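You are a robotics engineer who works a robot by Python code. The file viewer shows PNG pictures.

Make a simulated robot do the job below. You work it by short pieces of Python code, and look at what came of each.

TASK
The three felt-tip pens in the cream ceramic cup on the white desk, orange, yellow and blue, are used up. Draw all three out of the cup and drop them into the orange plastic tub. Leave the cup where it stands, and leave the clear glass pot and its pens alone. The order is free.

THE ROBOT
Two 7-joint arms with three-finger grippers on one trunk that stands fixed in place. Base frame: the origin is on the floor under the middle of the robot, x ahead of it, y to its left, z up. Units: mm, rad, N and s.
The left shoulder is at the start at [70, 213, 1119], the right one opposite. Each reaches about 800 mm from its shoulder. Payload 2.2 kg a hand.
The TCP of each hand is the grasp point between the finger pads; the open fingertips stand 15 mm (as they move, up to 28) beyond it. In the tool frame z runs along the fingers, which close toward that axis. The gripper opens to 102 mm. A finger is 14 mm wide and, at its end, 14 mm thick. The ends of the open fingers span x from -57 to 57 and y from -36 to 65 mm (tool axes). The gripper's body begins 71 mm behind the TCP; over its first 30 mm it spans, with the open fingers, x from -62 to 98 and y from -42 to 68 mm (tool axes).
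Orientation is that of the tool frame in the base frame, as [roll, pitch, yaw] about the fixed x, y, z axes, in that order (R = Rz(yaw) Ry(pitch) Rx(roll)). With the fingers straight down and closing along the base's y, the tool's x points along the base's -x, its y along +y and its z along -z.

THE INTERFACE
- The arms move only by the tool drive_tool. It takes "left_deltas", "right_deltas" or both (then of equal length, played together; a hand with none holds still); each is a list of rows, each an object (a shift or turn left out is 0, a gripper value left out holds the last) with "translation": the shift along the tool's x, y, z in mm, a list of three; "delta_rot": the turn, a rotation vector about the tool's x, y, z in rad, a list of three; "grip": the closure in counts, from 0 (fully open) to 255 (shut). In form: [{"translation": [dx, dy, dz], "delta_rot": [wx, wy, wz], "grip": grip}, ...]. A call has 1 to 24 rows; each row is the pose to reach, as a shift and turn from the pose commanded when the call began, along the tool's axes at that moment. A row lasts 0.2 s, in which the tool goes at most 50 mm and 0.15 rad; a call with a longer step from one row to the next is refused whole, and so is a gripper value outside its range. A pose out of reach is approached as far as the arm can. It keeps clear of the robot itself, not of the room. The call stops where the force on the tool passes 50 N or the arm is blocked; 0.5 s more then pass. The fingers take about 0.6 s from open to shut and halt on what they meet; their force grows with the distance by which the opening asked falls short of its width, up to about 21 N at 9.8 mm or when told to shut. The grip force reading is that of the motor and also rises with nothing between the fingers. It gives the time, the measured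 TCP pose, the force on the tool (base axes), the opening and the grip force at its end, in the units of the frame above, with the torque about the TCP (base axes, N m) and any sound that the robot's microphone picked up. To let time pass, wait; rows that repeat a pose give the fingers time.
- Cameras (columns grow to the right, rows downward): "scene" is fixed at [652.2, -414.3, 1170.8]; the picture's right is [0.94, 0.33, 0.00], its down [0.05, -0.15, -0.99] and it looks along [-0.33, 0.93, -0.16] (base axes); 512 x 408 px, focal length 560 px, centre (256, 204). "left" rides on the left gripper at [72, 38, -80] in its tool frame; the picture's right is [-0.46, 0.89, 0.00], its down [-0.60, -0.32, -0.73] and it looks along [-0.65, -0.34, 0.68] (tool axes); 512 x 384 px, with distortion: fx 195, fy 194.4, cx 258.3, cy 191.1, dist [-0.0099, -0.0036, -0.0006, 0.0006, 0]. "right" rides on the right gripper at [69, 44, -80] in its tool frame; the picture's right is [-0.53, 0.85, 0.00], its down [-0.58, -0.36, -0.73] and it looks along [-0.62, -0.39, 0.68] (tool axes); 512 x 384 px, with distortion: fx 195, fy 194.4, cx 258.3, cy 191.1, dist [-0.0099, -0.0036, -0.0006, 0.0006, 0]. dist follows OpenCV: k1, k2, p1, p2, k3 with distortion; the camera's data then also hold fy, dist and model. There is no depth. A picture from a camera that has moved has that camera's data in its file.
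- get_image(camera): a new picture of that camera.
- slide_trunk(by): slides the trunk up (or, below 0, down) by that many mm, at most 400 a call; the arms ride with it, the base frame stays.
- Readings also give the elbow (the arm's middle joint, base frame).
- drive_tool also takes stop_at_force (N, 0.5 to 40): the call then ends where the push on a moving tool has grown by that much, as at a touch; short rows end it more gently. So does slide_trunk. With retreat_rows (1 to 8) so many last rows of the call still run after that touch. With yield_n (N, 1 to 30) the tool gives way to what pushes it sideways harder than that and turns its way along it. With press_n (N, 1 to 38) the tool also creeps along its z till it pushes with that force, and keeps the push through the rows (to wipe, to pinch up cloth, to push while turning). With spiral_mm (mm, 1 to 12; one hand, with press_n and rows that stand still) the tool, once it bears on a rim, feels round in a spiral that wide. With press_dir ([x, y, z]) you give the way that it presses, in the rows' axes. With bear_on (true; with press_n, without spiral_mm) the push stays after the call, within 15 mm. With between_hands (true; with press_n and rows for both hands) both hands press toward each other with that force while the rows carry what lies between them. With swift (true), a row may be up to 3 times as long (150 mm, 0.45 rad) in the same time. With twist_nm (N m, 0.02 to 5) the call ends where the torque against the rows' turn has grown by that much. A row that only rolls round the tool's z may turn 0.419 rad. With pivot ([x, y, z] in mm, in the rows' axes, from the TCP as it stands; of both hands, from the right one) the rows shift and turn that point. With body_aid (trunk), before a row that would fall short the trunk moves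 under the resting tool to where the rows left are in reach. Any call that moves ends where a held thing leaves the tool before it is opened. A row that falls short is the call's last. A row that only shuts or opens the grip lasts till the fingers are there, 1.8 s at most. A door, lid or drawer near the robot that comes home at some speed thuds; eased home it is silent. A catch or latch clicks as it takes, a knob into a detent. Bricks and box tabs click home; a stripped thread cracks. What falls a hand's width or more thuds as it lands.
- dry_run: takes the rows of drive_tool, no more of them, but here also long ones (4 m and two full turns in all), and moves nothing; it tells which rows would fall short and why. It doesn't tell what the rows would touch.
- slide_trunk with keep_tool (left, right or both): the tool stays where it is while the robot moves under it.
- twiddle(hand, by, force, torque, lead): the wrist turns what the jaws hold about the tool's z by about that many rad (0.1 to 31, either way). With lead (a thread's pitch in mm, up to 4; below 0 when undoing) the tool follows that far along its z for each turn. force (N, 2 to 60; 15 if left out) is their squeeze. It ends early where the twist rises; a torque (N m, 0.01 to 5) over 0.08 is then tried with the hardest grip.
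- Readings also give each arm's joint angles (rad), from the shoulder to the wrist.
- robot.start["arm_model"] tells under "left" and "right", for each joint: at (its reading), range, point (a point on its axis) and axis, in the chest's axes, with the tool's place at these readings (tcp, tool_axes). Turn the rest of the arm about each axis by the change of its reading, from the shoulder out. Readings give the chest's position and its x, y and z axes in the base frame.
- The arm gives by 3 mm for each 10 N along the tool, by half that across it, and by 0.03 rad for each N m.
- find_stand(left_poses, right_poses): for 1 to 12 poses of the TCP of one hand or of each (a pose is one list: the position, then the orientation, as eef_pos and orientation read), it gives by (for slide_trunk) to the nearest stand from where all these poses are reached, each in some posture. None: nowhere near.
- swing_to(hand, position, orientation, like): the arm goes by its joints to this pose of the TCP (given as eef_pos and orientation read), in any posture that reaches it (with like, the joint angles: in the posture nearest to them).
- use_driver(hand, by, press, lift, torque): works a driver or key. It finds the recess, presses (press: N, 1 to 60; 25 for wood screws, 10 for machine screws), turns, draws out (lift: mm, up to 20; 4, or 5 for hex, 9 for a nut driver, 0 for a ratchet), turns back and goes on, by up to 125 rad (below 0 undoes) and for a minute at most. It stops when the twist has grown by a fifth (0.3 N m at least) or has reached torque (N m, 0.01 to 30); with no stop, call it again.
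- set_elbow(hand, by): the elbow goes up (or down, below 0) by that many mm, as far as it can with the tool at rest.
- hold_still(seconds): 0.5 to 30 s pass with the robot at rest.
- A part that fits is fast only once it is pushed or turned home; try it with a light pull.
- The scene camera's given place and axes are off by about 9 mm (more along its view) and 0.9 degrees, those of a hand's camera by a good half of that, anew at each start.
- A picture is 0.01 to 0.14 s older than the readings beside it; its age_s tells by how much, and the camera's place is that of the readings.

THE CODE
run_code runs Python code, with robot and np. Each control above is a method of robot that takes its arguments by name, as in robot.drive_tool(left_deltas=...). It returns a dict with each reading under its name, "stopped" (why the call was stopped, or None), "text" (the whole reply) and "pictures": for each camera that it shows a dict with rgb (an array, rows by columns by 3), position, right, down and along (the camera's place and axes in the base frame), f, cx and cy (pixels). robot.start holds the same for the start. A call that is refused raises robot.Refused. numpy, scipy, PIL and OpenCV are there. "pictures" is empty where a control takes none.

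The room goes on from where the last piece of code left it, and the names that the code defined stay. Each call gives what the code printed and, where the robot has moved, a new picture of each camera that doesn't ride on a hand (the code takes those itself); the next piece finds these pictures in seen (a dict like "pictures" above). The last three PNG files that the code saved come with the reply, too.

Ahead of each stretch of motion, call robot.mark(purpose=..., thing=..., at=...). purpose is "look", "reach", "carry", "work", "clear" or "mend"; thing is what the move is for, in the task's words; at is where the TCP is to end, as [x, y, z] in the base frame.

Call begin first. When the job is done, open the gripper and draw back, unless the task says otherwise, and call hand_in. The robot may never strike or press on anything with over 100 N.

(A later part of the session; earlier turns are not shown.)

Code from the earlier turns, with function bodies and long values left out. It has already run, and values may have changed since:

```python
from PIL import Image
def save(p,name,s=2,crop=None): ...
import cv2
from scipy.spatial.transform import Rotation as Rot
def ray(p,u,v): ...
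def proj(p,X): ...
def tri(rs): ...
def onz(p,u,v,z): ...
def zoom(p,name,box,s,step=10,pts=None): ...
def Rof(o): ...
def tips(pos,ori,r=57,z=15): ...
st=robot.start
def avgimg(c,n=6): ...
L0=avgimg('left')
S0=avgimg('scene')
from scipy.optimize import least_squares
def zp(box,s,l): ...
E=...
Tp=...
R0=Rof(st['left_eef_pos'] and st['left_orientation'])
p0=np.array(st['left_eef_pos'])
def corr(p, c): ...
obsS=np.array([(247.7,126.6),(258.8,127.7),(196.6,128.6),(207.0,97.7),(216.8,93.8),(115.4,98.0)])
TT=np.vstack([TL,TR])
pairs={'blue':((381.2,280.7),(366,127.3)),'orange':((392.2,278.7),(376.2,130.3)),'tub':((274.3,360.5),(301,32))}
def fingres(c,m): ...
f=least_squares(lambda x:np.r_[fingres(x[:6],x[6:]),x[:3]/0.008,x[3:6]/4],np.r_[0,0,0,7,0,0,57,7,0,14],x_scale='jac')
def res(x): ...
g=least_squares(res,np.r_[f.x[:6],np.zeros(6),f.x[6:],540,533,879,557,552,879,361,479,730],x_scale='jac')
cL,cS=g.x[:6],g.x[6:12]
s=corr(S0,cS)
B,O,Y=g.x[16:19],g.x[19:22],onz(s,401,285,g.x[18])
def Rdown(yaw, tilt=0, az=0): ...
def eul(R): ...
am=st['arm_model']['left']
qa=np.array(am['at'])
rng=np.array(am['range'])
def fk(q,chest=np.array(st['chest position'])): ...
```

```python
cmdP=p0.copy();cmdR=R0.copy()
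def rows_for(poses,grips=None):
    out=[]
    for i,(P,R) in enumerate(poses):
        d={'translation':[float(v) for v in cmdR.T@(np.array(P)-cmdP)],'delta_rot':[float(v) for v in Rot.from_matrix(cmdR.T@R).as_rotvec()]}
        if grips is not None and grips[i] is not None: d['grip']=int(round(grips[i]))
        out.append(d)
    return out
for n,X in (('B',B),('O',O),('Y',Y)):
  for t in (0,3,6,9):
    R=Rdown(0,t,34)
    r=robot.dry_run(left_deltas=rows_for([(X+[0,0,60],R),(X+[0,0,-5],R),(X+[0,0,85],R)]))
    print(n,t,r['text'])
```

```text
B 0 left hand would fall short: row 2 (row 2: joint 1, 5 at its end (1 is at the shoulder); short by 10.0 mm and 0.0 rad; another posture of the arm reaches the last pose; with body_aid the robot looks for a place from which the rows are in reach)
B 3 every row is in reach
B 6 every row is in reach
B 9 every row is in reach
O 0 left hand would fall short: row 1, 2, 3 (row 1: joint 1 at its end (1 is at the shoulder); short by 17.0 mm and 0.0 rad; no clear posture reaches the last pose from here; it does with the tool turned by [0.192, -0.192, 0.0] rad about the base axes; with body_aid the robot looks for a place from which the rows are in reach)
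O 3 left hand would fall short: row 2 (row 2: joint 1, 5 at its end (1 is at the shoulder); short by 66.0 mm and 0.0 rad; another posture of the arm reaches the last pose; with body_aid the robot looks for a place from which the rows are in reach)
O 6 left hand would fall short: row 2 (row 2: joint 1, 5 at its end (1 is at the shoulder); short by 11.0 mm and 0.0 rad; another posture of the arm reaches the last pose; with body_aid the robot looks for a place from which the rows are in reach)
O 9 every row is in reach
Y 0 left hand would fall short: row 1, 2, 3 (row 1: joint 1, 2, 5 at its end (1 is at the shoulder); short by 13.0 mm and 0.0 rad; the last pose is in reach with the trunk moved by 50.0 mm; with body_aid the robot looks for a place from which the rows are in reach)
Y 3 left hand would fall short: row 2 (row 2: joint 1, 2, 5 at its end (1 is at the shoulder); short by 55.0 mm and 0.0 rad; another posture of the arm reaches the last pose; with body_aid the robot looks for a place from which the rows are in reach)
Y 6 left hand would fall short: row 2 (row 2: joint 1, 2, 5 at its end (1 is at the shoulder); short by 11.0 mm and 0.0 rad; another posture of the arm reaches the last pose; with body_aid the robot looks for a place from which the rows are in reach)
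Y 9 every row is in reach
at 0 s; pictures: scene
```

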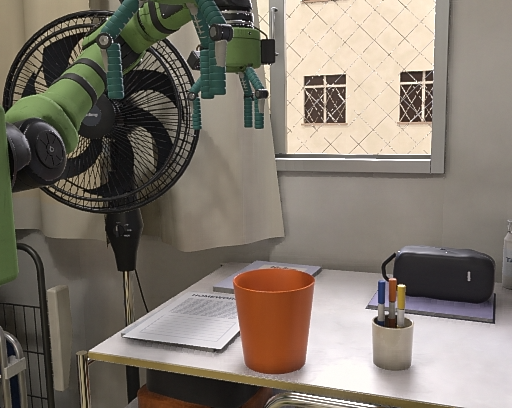

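```python
def ik(P,R,q0,dz=0,m=0.1):
    ch=np.array(st['chest position'])+[0,0,dz]
    lo,hi=rng[:,0]+m,rng[:,1]-m
    mid=rng.mean(1)
    def r(q):
        p,Rq,_=fk(q,ch);return np.r_[p-P,300*Rot.from_matrix(Rq.T@R).as_rotvec(),0.05*(q-q0)]
    f=least_squares(r,np.clip(q0,lo+1e-3,hi-1e-3),bounds=(lo,hi));return f.x,np.linalg.norm(f.fun[:6])
qb=np.array([1.8,.6,-.2,.6,0,1.4,0])
for dz in (0,-50,-100,-150):
  for t in (2,4,6,8):
    R=Rdown(25,t,34);base=O-[0,0,143]
    G=base-R[:,2]*148
    out=[]
    for q0 in (qa,qb):
        a=ik(G,R,q0,dz);b=ik(G-R[:,2]*95,R,a[0],dz);out.append((a[0].round(2),round(a[1],1),round(b[1],1)))
    print(dz,t,out)
for t in (2,3,4,5,6,7):
  for n,X in (('B',B),('O',O),('Y',Y)):
    R=Rdown(25,t,34);G=X-[0,0,143]-R[:,2]*148
    r=robot.dry_run(left_deltas=rows_for([(G-R[:,2]*50,R),(G,R),(G-R[:,2]*95,R)]))
    print(n,t,r['text'][:150])
```

```text
0 2 [(array([-1.05,  2.45,  0.01,  0.89,  2.76, -1.05, -0.01]), np.float64(21.1), np.float64(2.9)), (array([1.56, 0.34, 1.62, 0.57, 1.55, 1.51, 2.67]), np.float64(0.0), np.float64(0.0))]
0 4 [(array([-1.05,  2.45,  0.01,  0.91,  2.76, -1.02, -0.01]), np.float64(11.5), np.float64(0.0)), (array([1.57, 0.25, 1.63, 0.76, 1.56, 1.47, 2.57]), np.float64(0.0), np.float64(0.0))]
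0 6 [(array([-1.05,  2.45,  0.  ,  0.92,  2.76, -0.99, -0.  ]), np.float64(2.1), np.float64(0.0)), (array([1.57, 0.18, 1.64, 0.9 , 1.58, 1.43, 2.5 ]), np.float64(0.0), np.float64(0.0))]
0 8 [(array([-1.04,  2.27,  0.35,  1.01,  2.28, -1.03,  0.22]), np.float64(0.0), np.float64(0.0)), (array([1.58, 0.13, 1.65, 1.01, 1.6 , 1.39, 2.43]), np.float64(0.0), np.float64(0.0))]
-50 2 [(array([-1.05,  2.47,  0.05,  0.73,  2.76, -1.23, -0.04]), np.float64(9.9), np.float64(4.8)), (array([1.65, 0.34, 1.56, 0.55, 1.53, 1.59, 2.68]), np.float64(0.0), np.float64(1.3))]
-50 4 [(array([-1.05,  2.45,  0.1 ,  0.75,  2.7 , -1.21, -0.01]), np.float64(0.0), np.float64(0.0)), (array([1.65, 0.25, 1.57, 0.75, 1.53, 1.55, 2.58]), np.float64(0.0), np.float64(0.0))]
-50 6 [(array([-1.  ,  2.31,  0.37,  0.89,  2.33, -1.2 ,  0.15]), np.float64(0.0), np.float64(0.0)), (array([1.65, 0.18, 1.57, 0.89, 1.55, 1.52, 2.5 ]), np.float64(0.0), np.float64(0.0))]
-50 8 [(array([-0.93,  2.28,  0.34,  1.01,  2.27, -1.13,  0.22]), np.float64(0.0), np.float64(0.0)), (array([1.65, 0.13, 1.57, 1.01, 1.57, 1.48, 2.44]), np.float64(0.0), np.float64(0.0))]
-100 2 [(array([-1.05,  2.47,  0.17,  0.57,  2.67, -1.41, -0.04]), np.float64(5.5), np.float64(13.2)), (array([1.74, 0.4 , 1.5 , 0.42, 1.52, 1.68, 2.75]), np.float64(0.0), np.float64(12.3))]
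-100 4 [(array([-1.02,  2.38,  0.4 ,  0.67,  2.4 , -1.4 ,  0.06]), np.float64(0.0), np.float64(0.4)), (array([1.73, 0.28, 1.51, 0.67, 1.51, 1.64, 2.62]), np.float64(0.0), np.float64(0.0))]
-100 6 [(array([-0.93,  2.34,  0.37,  0.83,  2.34, -1.32,  0.13]), np.float64(0.0), np.float64(0.0)), (array([1.73, 0.21, 1.51, 0.83, 1.52, 1.6 , 2.54]), np.float64(0.0), np.float64(0.0))]
-100 8 [(array([-0.85,  2.3 ,  0.34,  0.96,  2.28, -1.25,  0.2 ]), np.float64(0.0), np.float64(0.0)), (array([1.73, 0.15, 1.5 , 0.96, 1.54, 1.57, 2.47]), np.float64(0.0), np.float64(0.0))]
-150 2 [(array([-1.05,  2.47,  0.36,  0.43,  2.5 , -1.58, -0.04]), np.float64(8.1), np.float64(26.9)), (array([1.81, 0.5 , 1.15, 0.2 , 1.84, 1.79, 2.87]), np.float64(4.9), np.float64(26.6))]
-150 4 [(array([-1.02,  2.44,  0.41,  0.49,  2.42, -1.55, -0.  ]), np.float64(0.0), np.float64(14.4)), (array([1.83, 0.36, 1.45, 0.49, 1.5 , 1.73, 2.71]), np.float64(0.0), np.float64(14.1))]
-150 6 [(array([-0.89,  2.39,  0.38,  0.71,  2.36, -1.45,  0.09]), np.float64(0.0), np.float64(1.8)), (array([1.82, 0.25, 1.45, 0.71, 1.5 , 1.69, 2.6 ]), np.float64(0.0), np.float64(1.6))]
-150 8 [(array([-0.81,  2.35,  0.35,  0.86,  2.3 , -1.37,  0.15]), np.float64(0.0), np.float64(0.0)), (array([1.81, 0.18, 1.44, 0.86, 1.51, 1.66, 2.52]), np.float64(0.0), np.float64(0.0))]
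B 2 every row is in reach
O 2 left hand would fall short: row 2 (row 2: joint 1, 5 at its end (1 is at the shoulder); short by 30.0 mm and 0.0 rad; another posture of the arm reach
Y 2 left hand would fall short: row 2 (row 2: joint 1, 2, 5 at its end (1 is at the shoulder); short by 30.0 mm and 0.0 rad; another posture of the arm re
B 3 every row is in reach
O 3 left hand would fall short: row 2 (row 2: joint 1, 5 at its end (1 is at the shoulder); short by 11.0 mm and 0.0 rad; another posture of the arm reach
Y 3 left hand would fall short: row 2 (row 2: joint 1, 2, 5 at its end (1 is at the shoulder); short by 11.0 mm and 0.0 rad; another posture of the arm re
B 4 every row is in reach
O 4 every row is in reach
Y 4 every row is in reach
B 5 every row is in reach
O 5 every row is in reach
Y 5 every row is in reach
B 6 every row is in reach
O 6 every row is in reach
Y 6 every row is in reach
B 7 every row is in reach
O 7 every row is in reach
Y 7 every row is in reach
at 0 s; pictures: scene
```

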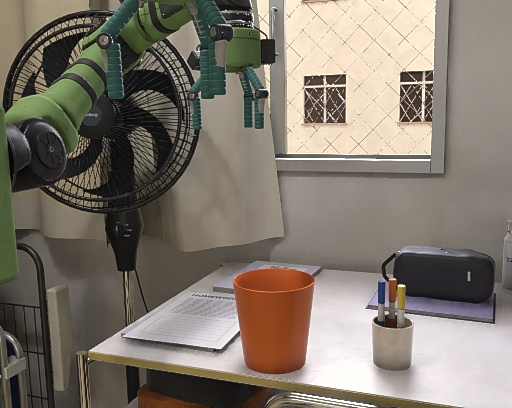

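```python
for q0 in ([1.7,.9,-1.7,.8,1.6,-1.5,.4],[2.0,.9,-2.2,.8,2.0,-1.5,.2]):
    q0=np.array(q0)
    W1=np.array([470,490,1040.]);R1=Rdown(20,0,34)
    q1,e=ik(W1,R1,q0);print(q1,e)
    for t in np.linspace(0,1,9):
        p,R,pp=fk(qa+(q1-qa)*t);print(p.round(),R[:,2].round(2),pp[3].round())
    for X,t in((B,0),(O,2),(Y,2),(np.array([360,475,1070]),0),(np.array([360,475,930]),0)):
        print(ik(X,Rdown(25,t,34),q1))
```

```text
[ 1.94   1.176 -1.641  1.249  1.62  -1.873  0.424] 1.2168891992515889e-05
[ 323.  391. 1165.] [ 0. -0. -1.] [  65.  461. 1294.]
[ 317.  444. 1148.] [ 0.07 -0.1  -0.99] [  43.  483. 1255.]
[ 317.  482. 1117.] [ 0.11 -0.19 -0.98] [  37.  500. 1213.]
[ 328.  502. 1079.] [ 0.13 -0.26 -0.96] [  48.  511. 1174.]
[ 350.  507. 1044.] [ 0.11 -0.31 -0.95] [  71.  516. 1144.]
[ 380.  501. 1019.] [ 0.08 -0.31 -0.95] [ 105.  515. 1127.]
[ 413.  492. 1008.] [ 0.04 -0.27 -0.96] [ 141.  508. 1126.]
[ 444.  486. 1014.] [ 0.01 -0.16 -0.99] [ 176.  497. 1141.]
[ 470.  490. 1040.] [-0. -0. -1.] [ 203.  481. 1169.]
(array([ 1.576,  0.952, -1.671,  0.737,  1.645, -1.508,  0.219]), np.float64(2.821197281938667e-05))
(array([ 1.554,  0.828, -1.646,  0.456,  1.637, -1.488,  0.064]), np.float64(9.278117191369082e-05))
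(array([ 1.558,  0.794, -1.648,  0.518,  1.631, -1.487,  0.16 ]), np.float64(6.839159734878092e-05))
(array([ 2.841,  1.394, -2.466,  1.689,  1.795, -1.907,  0.677]), np.float64(13.411511953075141))
(array([ 1.84 ,  1.619, -1.751,  1.87 ,  1.585, -1.659,  0.689]), np.float64(1.4597775322031663e-05))
[ 2.309  1.119 -2.216  1.249  1.843 -1.702  0.395] 1.7027786723917835e-05
[ 323.  391. 1165.] [ 0. -0. -1.] [  65.  461. 1294.]
[ 314.  445. 1140.] [ 0.07 -0.14 -0.99] [  38.  485. 1250.]
[ 317.  477. 1099.] [ 0.11 -0.28 -0.95] [  33.  503. 1203.]
[ 334.  486. 1054.] [ 0.12 -0.38 -0.92] [  48.  513. 1161.]
[ 363.  478. 1016.] [ 0.09 -0.44 -0.89] [  78.  516. 1134.]
[397. 463. 993.] [ 0.05 -0.43 -0.9 ] [ 117.  513. 1125.]
[429. 454. 987.] [ 0.   -0.36 -0.93] [ 154.  504. 1137.]
[ 455.  461. 1002.] [-0.01 -0.21 -0.98] [ 182.  491. 1166.]
[ 470.  490. 1040.] [-0. -0. -1.] [ 194.  475. 1209.]
(array([ 1.77 ,  0.91 , -2.165,  0.736,  1.982, -1.378,  0.186]), np.float64(3.475836482136945e-05))
(array([ 1.669,  0.803, -2.104,  0.456,  2.012, -1.401,  0.041]), np.float64(0.0001046230974373004))
(array([ 1.683,  0.765, -2.108,  0.518,  2.004, -1.388,  0.135]), np.float64(7.727415117415305e-05))
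(array([ 2.841,  1.394, -2.466,  1.689,  1.795, -1.907,  0.677]), np.float64(13.411511953042657))
(array([ 2.3  ,  1.63 , -2.189,  1.87 ,  1.566, -1.688,  0.689]), np.float64(1.7456422241855426e-05))
at 0 s; pictures: none, as the robot has not moved
```

```python
from scipy.spatial.transform import Slerp
cmdG=0
def line(P,R,g=None,n=None,vmax=46):
    P=np.array(P,float);d=np.linalg.norm(P-cmdP);a=np.linalg.norm(Rot.from_matrix(cmdR.T@R).as_rotvec())
    if n is None:n=int(max(2,np.ceil(1.5*d/vmax),np.ceil(1.5*a/.14)))
    t=np.arange(1,n+1)/n;u=3*t**2-2*t**3;sl=Slerp([0,1],Rot.from_matrix([cmdR,R]))
    return [(cmdP+(P-cmdP)*k,sl(min(k,1)).as_matrix()) for k in u],(None if g is None else [cmdG+(g-cmdG)*k for k in t])
def go(poses,grips=None,**kw):
    global cmdP,cmdR,cmdG,last
    r=robot.drive_tool(left_deltas=rows_for(poses,grips),**kw);last=r
    if r['stopped'] is None: cmdP,cmdR=np.array(poses[-1][0],float),poses[-1][1]
    else: cmdP,cmdR=np.array(r['left_eef_pos']),Rof(r['left_orientation'])
    if grips is not None and grips[-1] is not None: cmdG=grips[-1]
    print('\n'.join(x for x in r['text'].split('\n') if not x.startswith(('right','chest axes','trunk'))));print('cmd',cmdP,'rot err',Rot.from_matrix(Rof(r['left_orientation'])@cmdR.T).as_rotvec())
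    return r
W1=[503,521,1050]
robot.mark(purpose='reach',thing='blue felt-tip pen',at=W1)
go(*line(W1,Rdown(25,1,34),120))
L1=avgimg('left');S1=avgimg('scene');r1=last
save(L1,'a.png')
c=proj(corr(L1,cL),[552,530,830])[0].astype(int)
zoom(L1,'b.png',(c[0]-50,c[1]-50,c[0]+50,c[1]+50),10,pts=proj(corr(L1,cL),[B,O,Y]))
```

```text
time_s: 2.4
left_eef_pos: [503.4, 520.8, 1048.5]
left_orientation: [3.14, 0.015, -2.706]
left_force: [-0.7, -0.8, -0.7]
left_ft_torque: [-0.01, 0.0, 0.03]
left_width: 51.6
left_grip_force: 0.1
left_joint angles: [-0.761, 2.316, 0.386, 0.908, 2.283, -1.513, 0.183]
left_elbow: [238.4, 428.1, 1255.2]
left joints allow a turn about the tool's z of: [3.142, -2.967]
chest position: [-0.4, 0.4, 1119.7]
cmd [ 503.  521. 1050.] rot err [-0.002  0.002 -0.001]
at 2 s; pictures: scene, a.png, b.png
```

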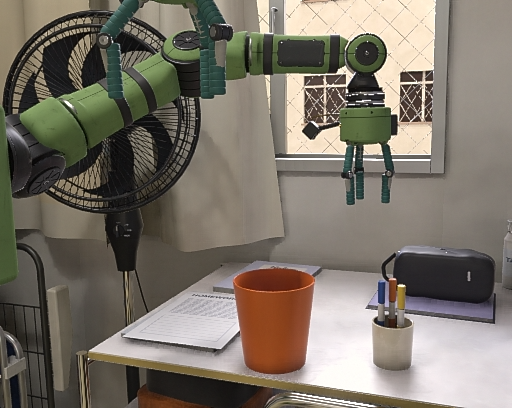

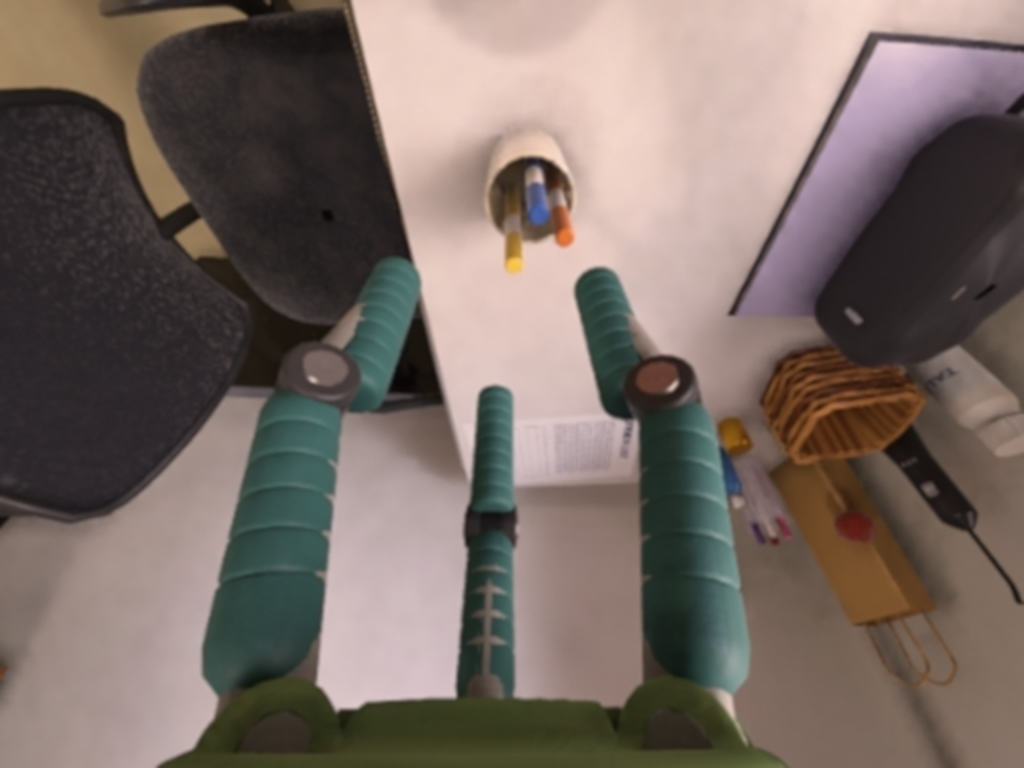

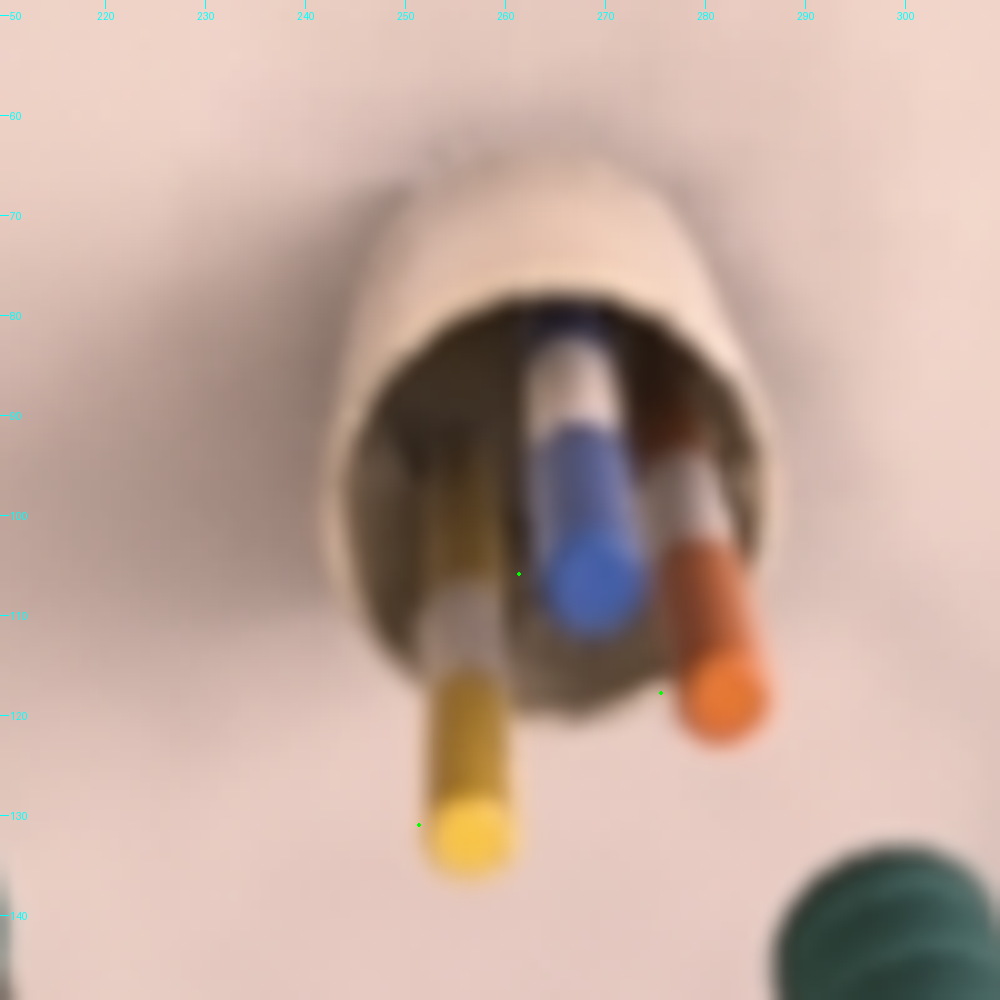

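```python
def montage(items,name,h=14,s=12,cols=3):
    ims=[]
    for p,(u,v) in items:
        zoom(p,'/tmp/t.bmp',(u-h,v-h,u+h,v+h),s,step=5);ims.append(Image.open('/tmp/t.bmp').copy())
    w=2*h*s;M=Image.new('RGB',(w*cols,w*((len(ims)+cols-1)//cols)))
    for i,im in enumerate(ims):M.paste(im,((i%cols)*w,(i//cols)*w))
    M.save(name)
montage([(L0,(259,144)),(L0,(447,124)),(L0,(475,8)),(L0,(338,230)),(L1,(164,108)),(L1,(366,157)),(L1,(435,17)),(L1,(236,243))],'a.png',cols=4,s=11)
zoom(S1,'b.png',(330,135,410,215),11,pts=proj(corr(S1,cS),tips(r1['left_eef_pos'],r1['left_orientation'],r=32.8,z=27)))
zoom(L1,'c.png',(130,115,360,280),5)
```

```text
at 2 s; pictures: a.png, b.png, c.png
```

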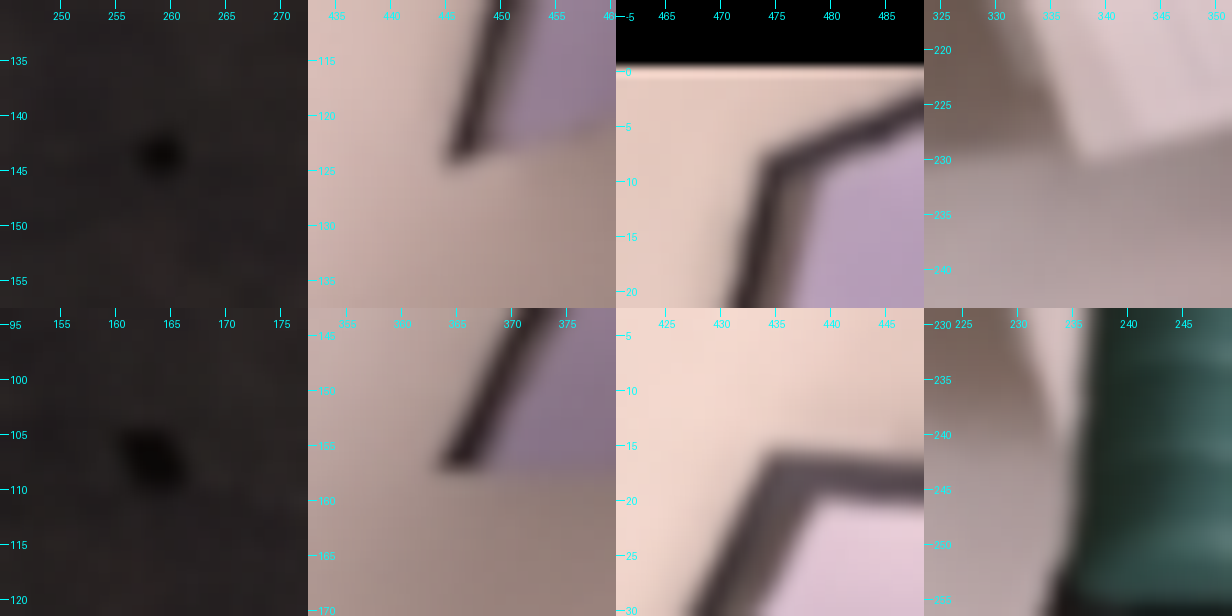

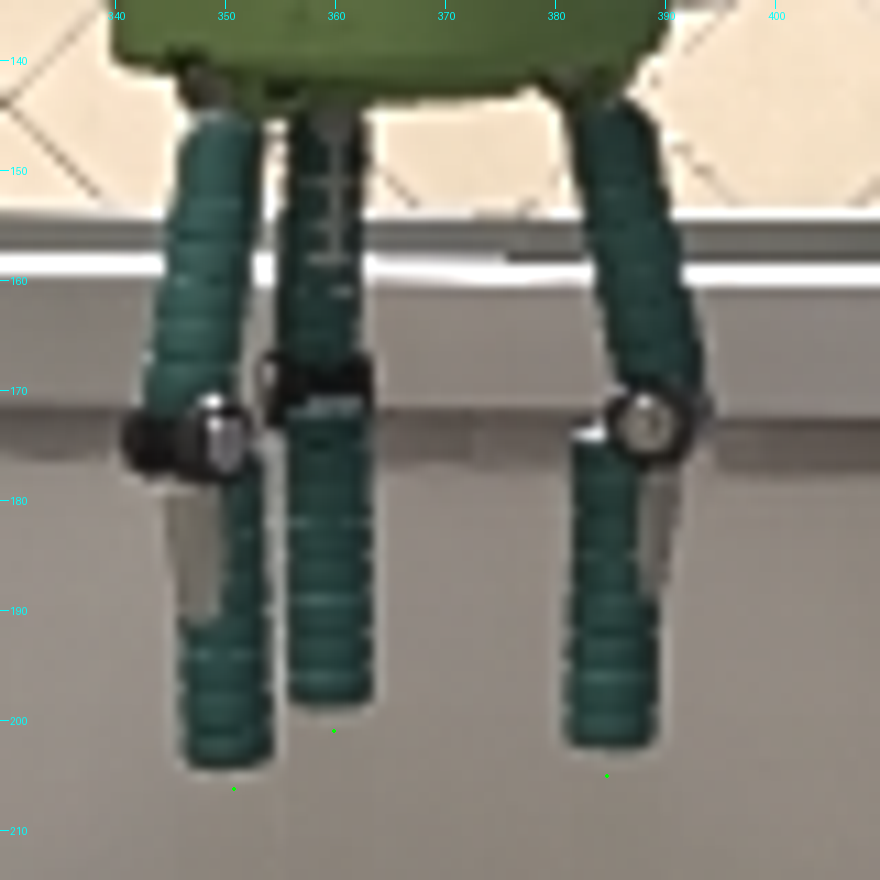

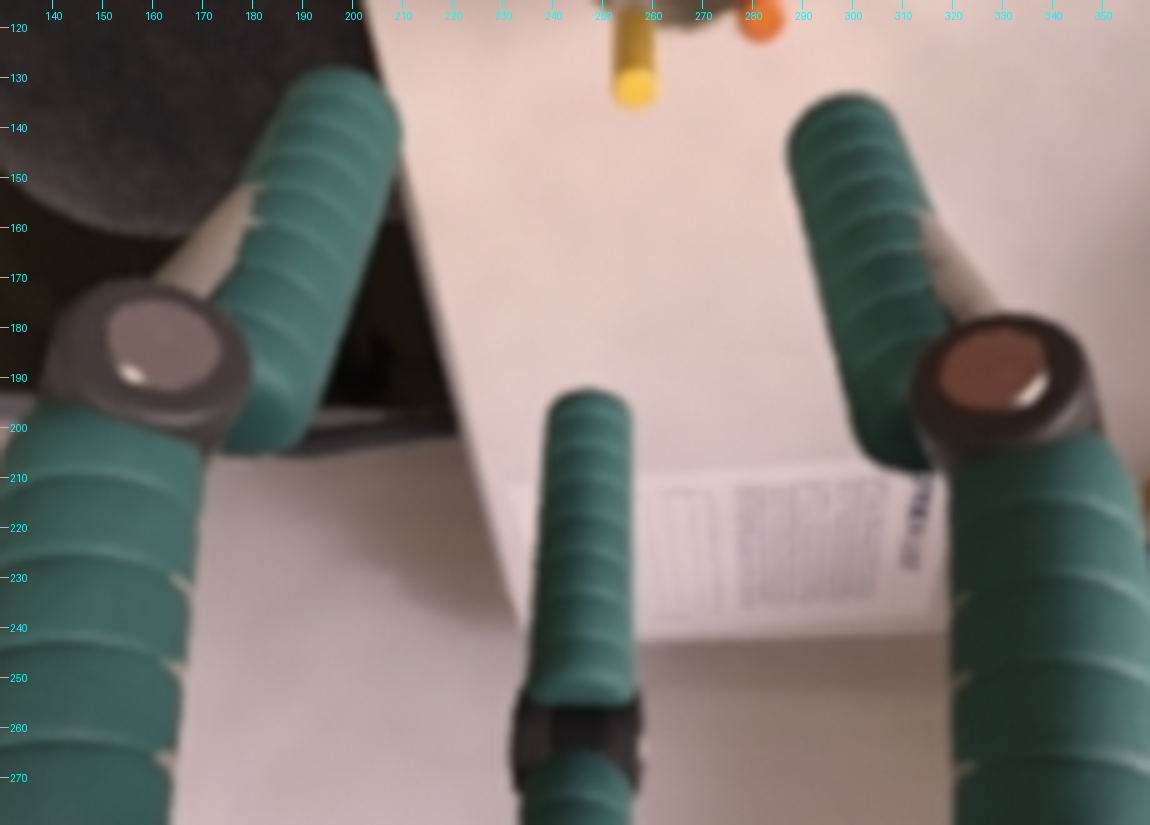

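```python
views={'L0':L0,'L1':L1,'S':S0}
LM={'B':{'S':(381.2,280.7),'L0':(366,127.3),'L1':(268.7,107.1)},
    'O':{'S':(392.2,278.7),'L0':(376.2,130.3),'L1':(281.8,118.4)},
    'Y':{'S':(401,285),'L1':(256.6,132.2)},
    'dot':{'L0':(259,143.6),'L1':(163.4,107.2)},
    'm1':{'L0':(444.8,125),'L1':(363.2,157.6)},
    'm2':{'L0':(473.7,7.4),'L1':(434.1,15.4),'S':(364.2,308.2)},
    'm3':{'L0':(479.4,9.5),'L1':(438.5,19.7)},
    'tub':{'S':(274.3,360.5),'L0':(301,32)}}
Wt={'tub':2,'m1':.8,'m2':.8}
z1=lambda l:zp((130,115),5,l)
FE={'L0':(st,E,99.9),
    'L1':(r1,{330:z1([(280,112),(255,170),(390,195),(360,285),(325,385)]),90:z1([(902,140),(925,195),(795,200),(820,300),(847,405)]),210:z1([(544,440),(538,540),(532,640),(631,440),(632,540),(633,640)])},51.6)}
FS=[(st['left_eef_pos'],st['left_orientation'],57,obsS[:3],0),(st['right_eef_pos'],st['right_orientation'],57,obsS[3:],0),
    (r1['left_eef_pos'],r1['left_orientation'],32.8,np.array([(359.5,198.5),(385,202.2),(350,204.0)]),1)]
def BA(verbose=True):
    global cL,cS,X3,zt
    names=list(LM);nf=len(FE)
    X0=[tri([ray(corr(views[v],cS if v[0]=='S' else cL),*uv) for v,uv in LM[k].items()])[0] for k in names]
    def res(x,det=False):
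        cl,cs=x[:6],x[6:12];zt=x[12:15];fp=x[15:15+4*nf].reshape(nf,4);XX=x[15+4*nf:].reshape(-1,3)
        r=[cl[:3]/.008,cl[3:]/4,cs[:3]/.012,cs[3:]/np.array([7,7,12]),(zt-[15,25,27])/[1,3,2]]
        V={v:corr(p,cs if v[0]=='S' else cl) for v,p in views.items()}
        for (v,(rd,EE,w)),(dr,rad,rad2,tilt) in zip(FE.items(),fp):
            Rr=Rof(rd['left_orientation']);pr=np.array(rd['left_eef_pos']);rr=[dr/1,(rad-7)/.5,(rad2-7)/.5,tilt/.03]
            for a in EE:
                e=np.array([np.cos(np.radians(a)),np.sin(np.radians(a)),0]);ctr=(w/2+7+dr)*e+[0,0,10];ax=e*tilt+[0,0,1]
                for uv in EE[a]:
                    o,d=ray(V[v],*uv);o=Rr.T@(o-pr);d=Rr.T@d;n=np.cross(d,ax);n/=np.linalg.norm(n)
                    rr.append((abs((ctr-o)@n)-(rad2 if a==210 else rad))/0.4)
            r.append(rr)
            if det:print(v,dr,rad,rad2,tilt,np.std(rr))
        for pos,ori,rad,ob,k in FS:
            e=(proj(V['S'],tips(pos,ori,rad,zt[k]))-ob).ravel();r.append(e/.7)
            if det:print('tips',e)
        for k,X in zip(names,XX):
            e=np.concatenate([proj(V[v],X)[0]-uv for v,uv in LM[k].items()]);r.append(e/Wt.get(k,.5))
            if det:print(k,X.round(1),e.round(1))
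        return np.concatenate(r)
    g=least_squares(res,np.r_[cL,cS,15,25,27,np.tile([0,7,7,0],nf),np.ravel(X0)],x_scale='jac')
    cL,cS,zt=g.x[:6],g.x[6:12],g.x[12:15];X3=dict(zip(names,g.x[15+4*nf:].reshape(-1,3)))
    sd=np.sqrt(np.diag(np.linalg.inv(g.jac.T@g.jac)))
    print(cL,cS,zt,'sd',sd[15+4*nf:18+4*nf]);res(g.x,verbose)
BA()
```

```text
[0.011 0.018 0.003 4.708 1.185 1.381] [ 0.002 -0.014  0.009  1.618 -1.615  1.646] [15.019 24.584 27.   ] sd [0.972 0.712 1.837]
L0 0.9486563877900055 6.7210940657526 6.795167289887486 -0.027222635465254257 0.5205103647654932
L1 1.0081087035815437 6.785054504903872 6.59947241312221 -0.025535674781310722 0.676485985646744
tips [-0.475  0.108 -1.043  0.561  0.013 -0.354]
tips [-0.147  0.123  0.187  0.732  0.323 -1.104]
tips [ 0.273  0.075 -0.397  0.218  0.767 -0.252]
B [531.3 542.9 882.7] [ 0.1  0.1  0.3  0.3 -0.1 -0.3]
O [547.5 560.6 882.7] [-0.1  0.1 -0.   0.2  0.1 -0. ]
Y [566.  526.3 883.4] [-0.1  0.   0.   0.1]
dot [685.5 228.  500.6] [ 0.1 -0.3 -0.1  0.2]
m1 [724.3 782.3 751. ] [ 0.3 -0.  -0.3 -0. ]
m2 [462.5 806.  736.8] [ 0.1 -0.8 -0.6  0.1  0.5 -0.6]
m3 [466.  806.1 751.9] [-0. -0.  0.  0.]
tub [352.8 488.4 733.1] [-0.1  0.   0.1  0.1]
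at 2 s; pictures: none, as the robot has not moved
```

```python
B,O,Y=X3['B'],X3['O'],X3['Y']
s=corr(S0,cS);l0=corr(L0,cL);l1=corr(L1,cL)
def circfit(obs,x0):
    def r(x):
        th=np.linspace(0,2*np.pi,1440);C=np.c_[x[0]+x[3]*np.cos(th),x[1]+x[3]*np.sin(th),x[2]+0*th];o=[]
        for p,pts in obs:
            pc=proj(p,C).astype(np.float32)
            o+=[cv2.pointPolygonTest(pc,(float(u),float(v)),True) for u,v in pts]
        return o
    f=least_squares(r,x0,diff_step=1e-3);print(f.x,np.round(f.fun,1));return f.x
cup=circfit([(s,zp((350,265),9,[(197,500),(576,520),(390,582),(280,565),(520,565),(520,475)])),(l1,[(241.6,98),(288.3,97),(244,109),(286,88)])],[552,540,815,36])
tub=circfit([(s,zp((220,255),7,[(90,182),(666,178),(370,265),(380,95),(200,248),(560,240),(200,113),(570,112)])),(l0,zp((255,0),8,[(893,220),(420,782),(108,440),(700,655),(200,680),(850,50),(820,480)]))],[355,488,880,71])
def circ(c,z=None,r=None,n=40):
    th=np.linspace(0,2*np.pi,n);r=r or c[3];return np.c_[c[0]+r*np.cos(th),c[1]+r*np.sin(th),(z or c[2])+0*th]
pts=np.vstack([circ(cup),circ(cup,735,34)]+[X-np.outer(np.arange(0,141,10),[0,0,1]) for X in (B,O,Y)])
zoom(s,'a.png',(350,265,440,380),7,pts=proj(s,pts));zoom(l1,'b.png',(225,50,305,145),8,pts=proj(l1,pts));zoom(l0,'c.png',(320,85,400,150),10,pts=proj(l0,pts))
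for t in (0,2,3,4,5,6):
  for n,X in (('B',B),('O',O),('Y',Y)):
    R=Rdown(25,t,34);G=X-[0,0,143]-R[:,2]*143
    r=robot.dry_run(left_deltas=rows_for([(G-R[:,2]*50,R),(G,R),(G-R[:,2]*95,R)]))
    print(n,t,r['text'][:130])
```

```text
[551.596 541.337 812.347  36.468] [ 0.7  0.2 -0.2 -0.4  0.6  0.2 -0.4 -0.4 -0.1 -0.1]
[352.729 484.722 885.482  71.781] [ 0.4 -0.3 -0.2  0.1 -0.3  0.5  0.2 -0.5 -0.9  0.  -0.4  0.2  0.1  0.3
  0.8]
B 0 left hand would fall short: row 2 (row 2: joint 1, 5 at its end (1 is at the shoulder); short by 21.0 mm and 0.0 rad; another post
O 0 left hand would fall short: row 1, 2, 3 (row 1: joint 1, 5 at its end (1 is at the shoulder); short by 33.0 mm and 0.0 rad; no cle
Y 0 left hand would fall short: row 1, 2, 3 (row 1: joint 1, 2, 5 at its end (1 is at the shoulder); short by 30.0 mm and 0.0 rad; no 
B 2 every row is in reach
O 2 left hand would fall short: row 1, 2, 3 (row 1: joint 1, 5 at its end (1 is at the shoulder); short by 10.0 mm and 0.0 rad; anothe
Y 2 left hand would fall short: row 1, 2 (row 1: joint 1, 2, 5 at its end (1 is at the shoulder); short by 6.0 mm and 0.0 rad; another
B 3 every row is in reach
O 3 left hand would fall short: row 2 (row 2: joint 1, 5 at its end (1 is at the shoulder); short by 39.0 mm and 0.0 rad; another post
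Y 3 left hand would fall short: row 2 (row 2: joint 1, 2, 5 at its end (1 is at the shoulder); short by 31.0 mm and 0.0 rad; another p
B 4 every row is in reach
O 4 left hand would fall short: row 2 (row 2: joint 1, 5 at its end (1 is at the shoulder); short by 11.0 mm and 0.0 rad; another post
Y 4 left hand would fall short: row 2 (row 2: joint 1, 2, 5 at its end (1 is at the shoulder); short by 11.0 mm and 0.0 rad; another p
B 5 every row is in reach
O 5 every row is in reach
Y 5 every row is in reach
B 6 every row is in reach
O 6 every row is in reach
Y 6 every row is in reach
at 2 s; pictures: scene, a.png, b.png, c.png
```

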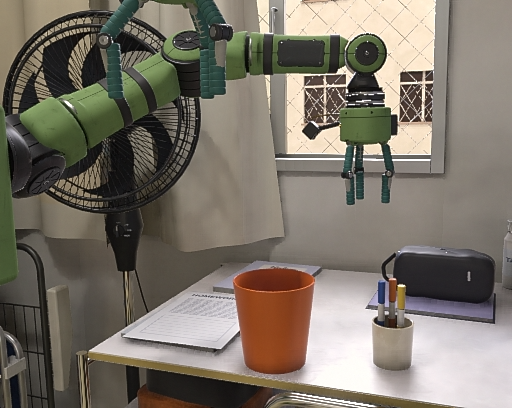

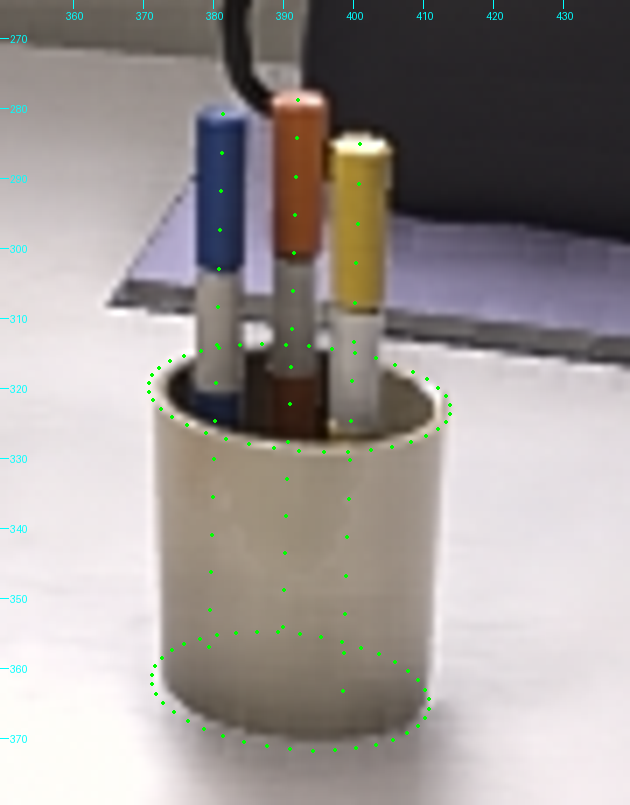

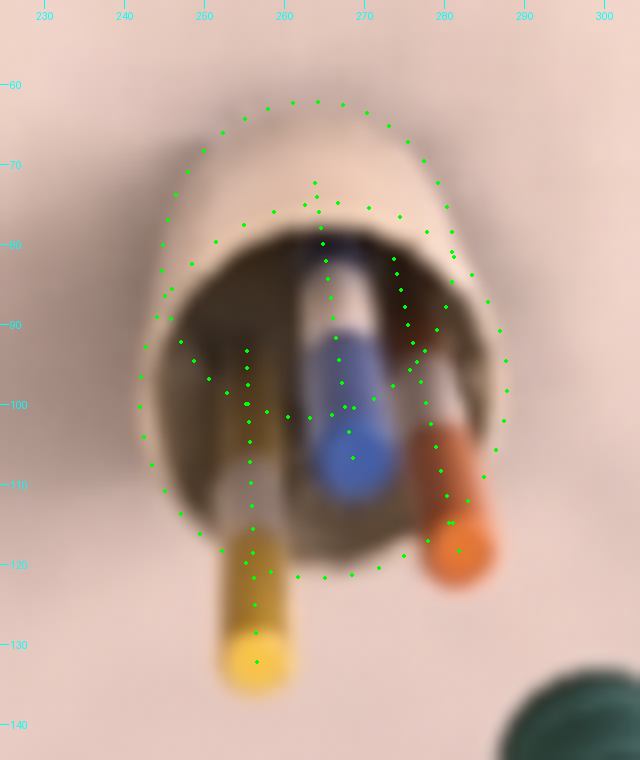

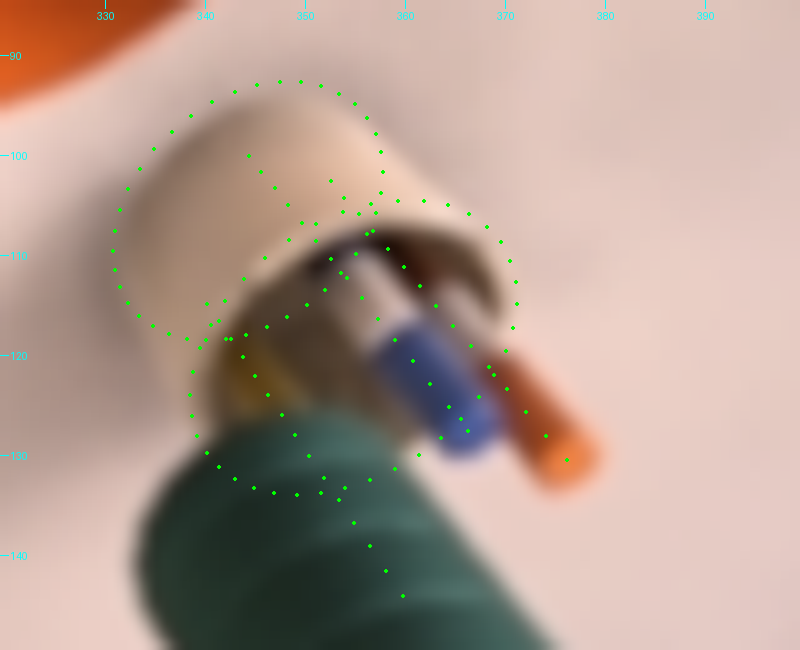

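```python
RB=Rdown(25,3,34);GB=np.array([B[0]-1.2,B[1]-.8,878.])
HB=GB-RB[:,2]*43
print(robot.dry_run(left_deltas=rows_for([(HB,RB),(GB,RB)]))['text'])
robot.mark(purpose='reach',thing='blue felt-tip pen',at=GB.tolist())
go(*line(HB,RB,185,n=6))
L2=avgimg('left');S2=avgimg('scene');r2=last
def show(Lp,Sp,rd,extra=()):
    l=corr(Lp,cL);s=corr(Sp,cS);Rr=Rof(rd['left_orientation']);pr=np.array(rd['left_eef_pos'])
    pts=np.vstack([np.reshape(extra,(-1,3)),tips(pr,rd['left_orientation'],rd['left_width']/2+7,25),[pr+Rr[:,2]*k for k in (0,25)]])
    zoom(Lp,'a.png',(190,70,320,220),7,pts=proj(l,pts))
    c=proj(s,pr)[0].astype(int)
    zoom(Sp,'b.png',(c[0]-45,c[1]-30,c[0]+45,c[1]+110),7,pts=proj(s,pts))
show(L2,S2,r2,[B,O,Y])
```

```text
every row is in reach
time_s: 4.1
left_eef_pos: [528.4, 540.7, 919.4]
left_orientation: [3.138, 0.051, -2.704]
left_force: [0.0, 0.4, 0.5]
left_ft_torque: [-0.02, 0.01, 0.01]
left_width: 25.7
left_grip_force: 0.0
left_joint angles: [-1.094, 2.283, 0.461, 0.84, 2.304, -1.237, 0.134]
left_elbow: [266.5, 433.4, 1190.4]
left joints allow a turn about the tool's z of: [3.142, -2.967]
chest position: [-0.4, 0.4, 1119.7]
cmd [528.198 540.814 920.941] rot err [-0.004 -0.001  0.001]
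at 4 s; pictures: scene, a.png, b.png
```

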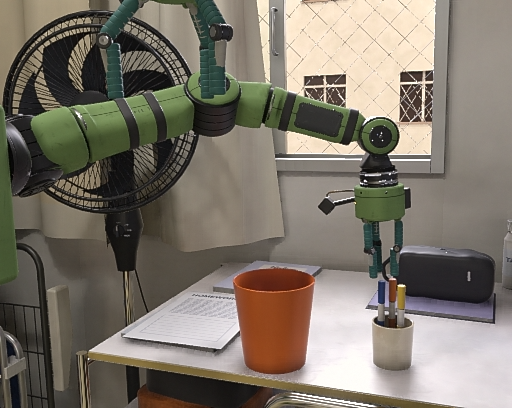

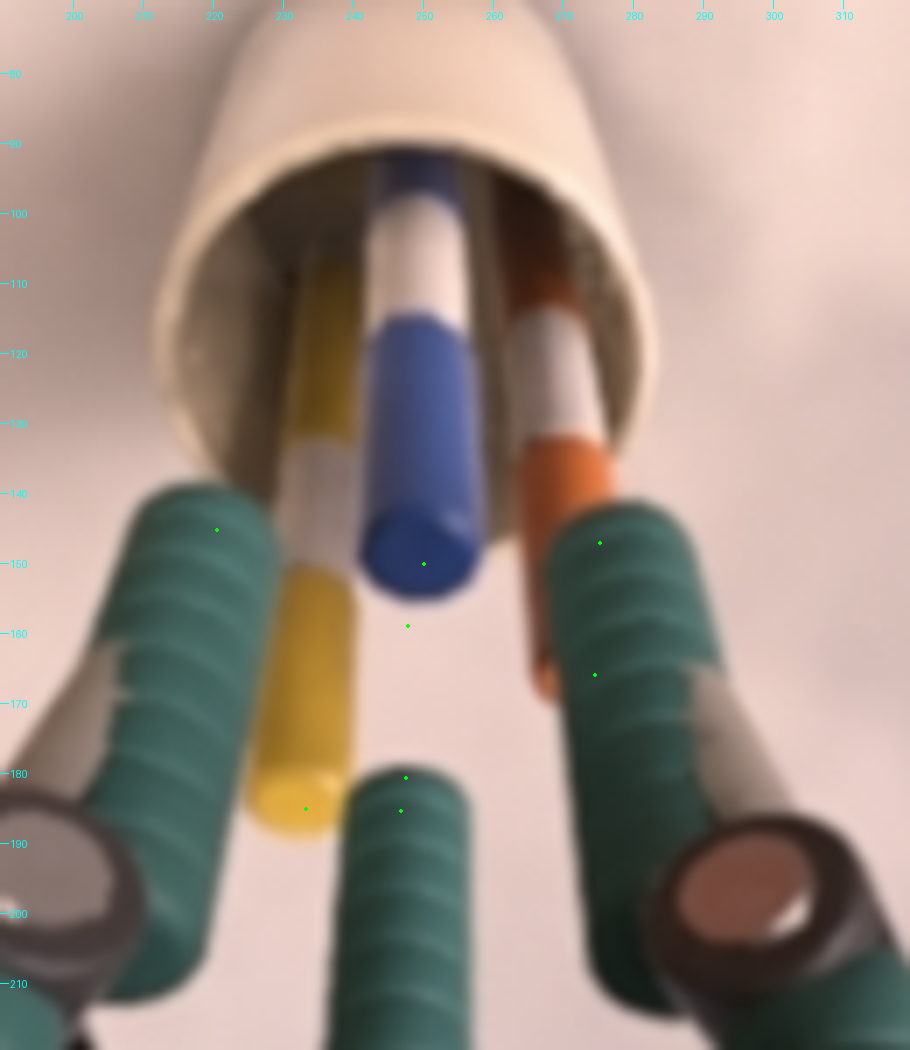

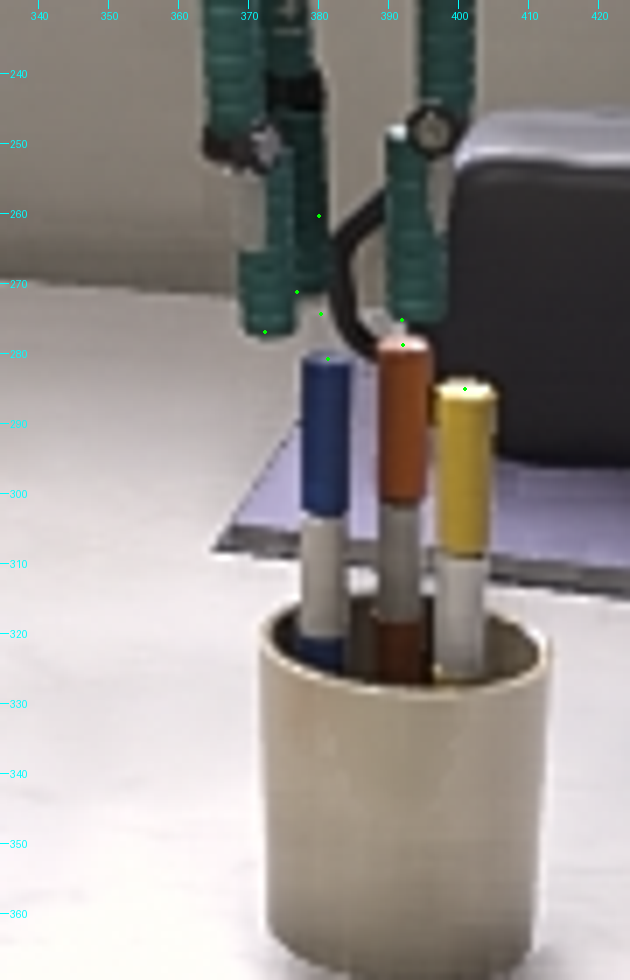

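```python
views['L2']=L2;LM['B']['L2']=(249.3,148.7);LM['Y']['L2']=(232.6,184.3)
FS.append((r2['left_eef_pos'],r2['left_orientation'],20.5,np.array([(377.3,271.3),(393.6,275.3),(372.7,277.3)]),2))
BA(False);B,O,Y=X3['B'],X3['O'],X3['Y'];print(B,O,Y)
GB=np.array([B[0]-1.4,B[1]-.6,880.])
robot.mark(purpose='reach',thing='blue felt-tip pen',at=GB.tolist())
r=go(*line(GB,RB,n=5),stop_at_force=5)
if r['stopped'] is None and np.linalg.norm(np.array(r['left_eef_pos'])-GB)<3.5:
    go([(GB,RB)]*3,[203,220,240])
L3=avgimg('left',3);S3=avgimg('scene',3);show(L3,S3,last,[B,O,Y])
```

```text
[0.014 0.016 0.003 5.029 1.19  1.439] [ 0.002 -0.014  0.012  1.325 -1.161  1.566] [15.103 25.458 26.56 ] sd [0.778 0.364 1.468]
[530.467 542.435 881.549] [546.891 560.381 881.616] [565.374 525.763 882.314]
time_s: 6.2
left_eef_pos: [529.9, 542.4, 879.9]
left_orientation: [3.136, 0.052, -2.704]
left_force: [0.7, 0.1, -0.1]
left_ft_torque: [0.0, 0.01, 0.01]
left_width: 25.7
left_grip_force: 0.1
left_joint angles: [-1.159, 2.344, 0.295, 0.824, 2.505, -1.115, 0.066]
left_elbow: [278.9, 424.0, 1177.7]
left joints allow a turn about the tool's z of: [2.967, -2.967]
chest position: [-0.1, 0.3, 1119.8]
cmd [529.067 541.835 880.   ] rot err [-0.002 -0.001  0.001]
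time_s: 7.2
left_eef_pos: [530.0, 542.4, 880.0]
left_orientation: [3.139, 0.054, -2.703]
left_force: [1.0, -0.3, 0.6]
left_mean force: [-0.12, -0.17, 0.03]
left_ft_torque: [-0.02, 0.02, 0.0]
left_width: 9.7
left_grip_force: 13.0
left_joint angles: [-1.159, 2.344, 0.295, 0.824, 2.505, -1.115, 0.066]
left_elbow: [278.9, 424.0, 1177.7]
left joints allow a turn about the tool's z of: [2.967, -2.967]
chest position: [-0.2, 0.5, 1119.8]
cmd [529.067 541.835 880.   ] rot err [-0.004 -0.004  0.002]
at 7 s; pictures: scene, a.png, b.png
```

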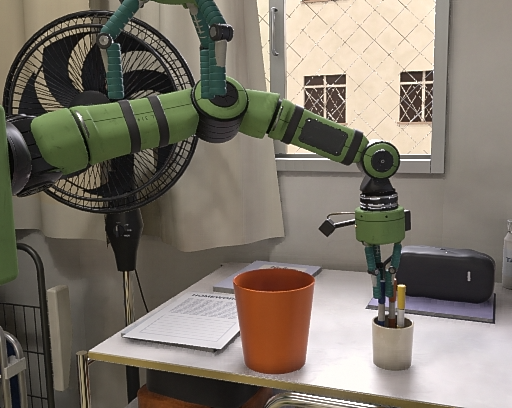

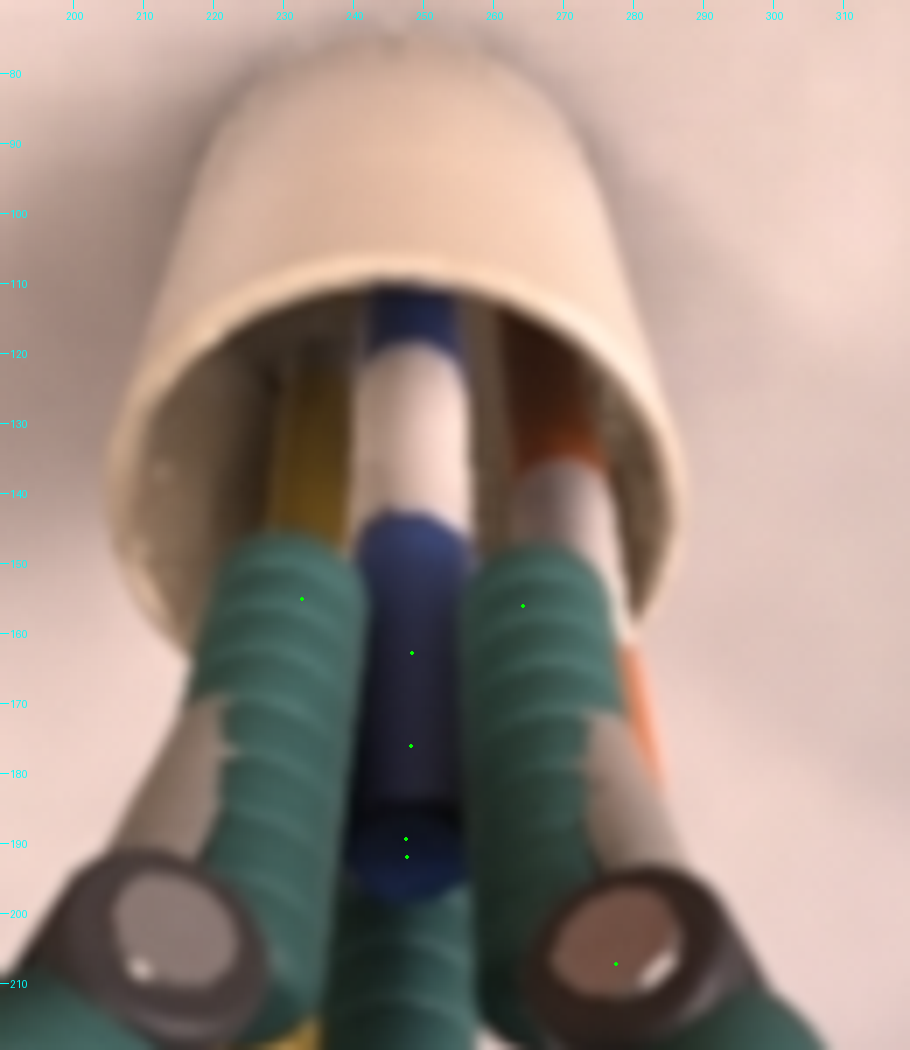

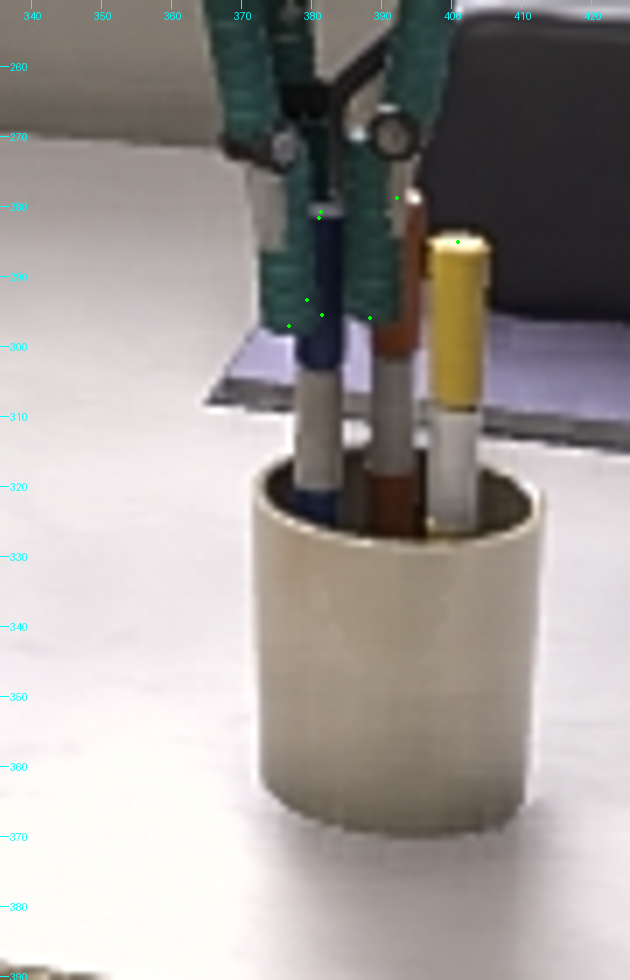

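```python
DB=np.array([tub[0]-4,tub[1]-3,905.])
robot.mark(purpose='carry',thing='blue felt-tip pen',at=DB.tolist())
go(*line(GB+[-2,-1.5,105],RB,n=7))
L4=avgimg('left',3);S4=avgimg('scene',3);r4=last;show(L4,S4,last,[O,Y])
```

```text
time_s: 9.0
left_eef_pos: [526.3, 539.5, 984.6]
left_orientation: [3.137, 0.052, -2.703]
left_force: [-0.3, -0.9, -0.5]
left_ft_torque: [0.0, -0.01, 0.02]
left_width: 9.7
left_grip_force: 12.3
left_joint angles: [-0.944, 2.342, 0.337, 0.806, 2.393, -1.347, 0.098]
left_elbow: [262.4, 424.0, 1223.6]
left joints allow a turn about the tool's z of: [3.142, -2.967]
chest position: [-0.2, 0.5, 1119.6]
cmd [527.067 540.335 985.   ] rot err [-0.003 -0.002  0.002]
at 9 s; pictures: scene, a.png, b.png
```

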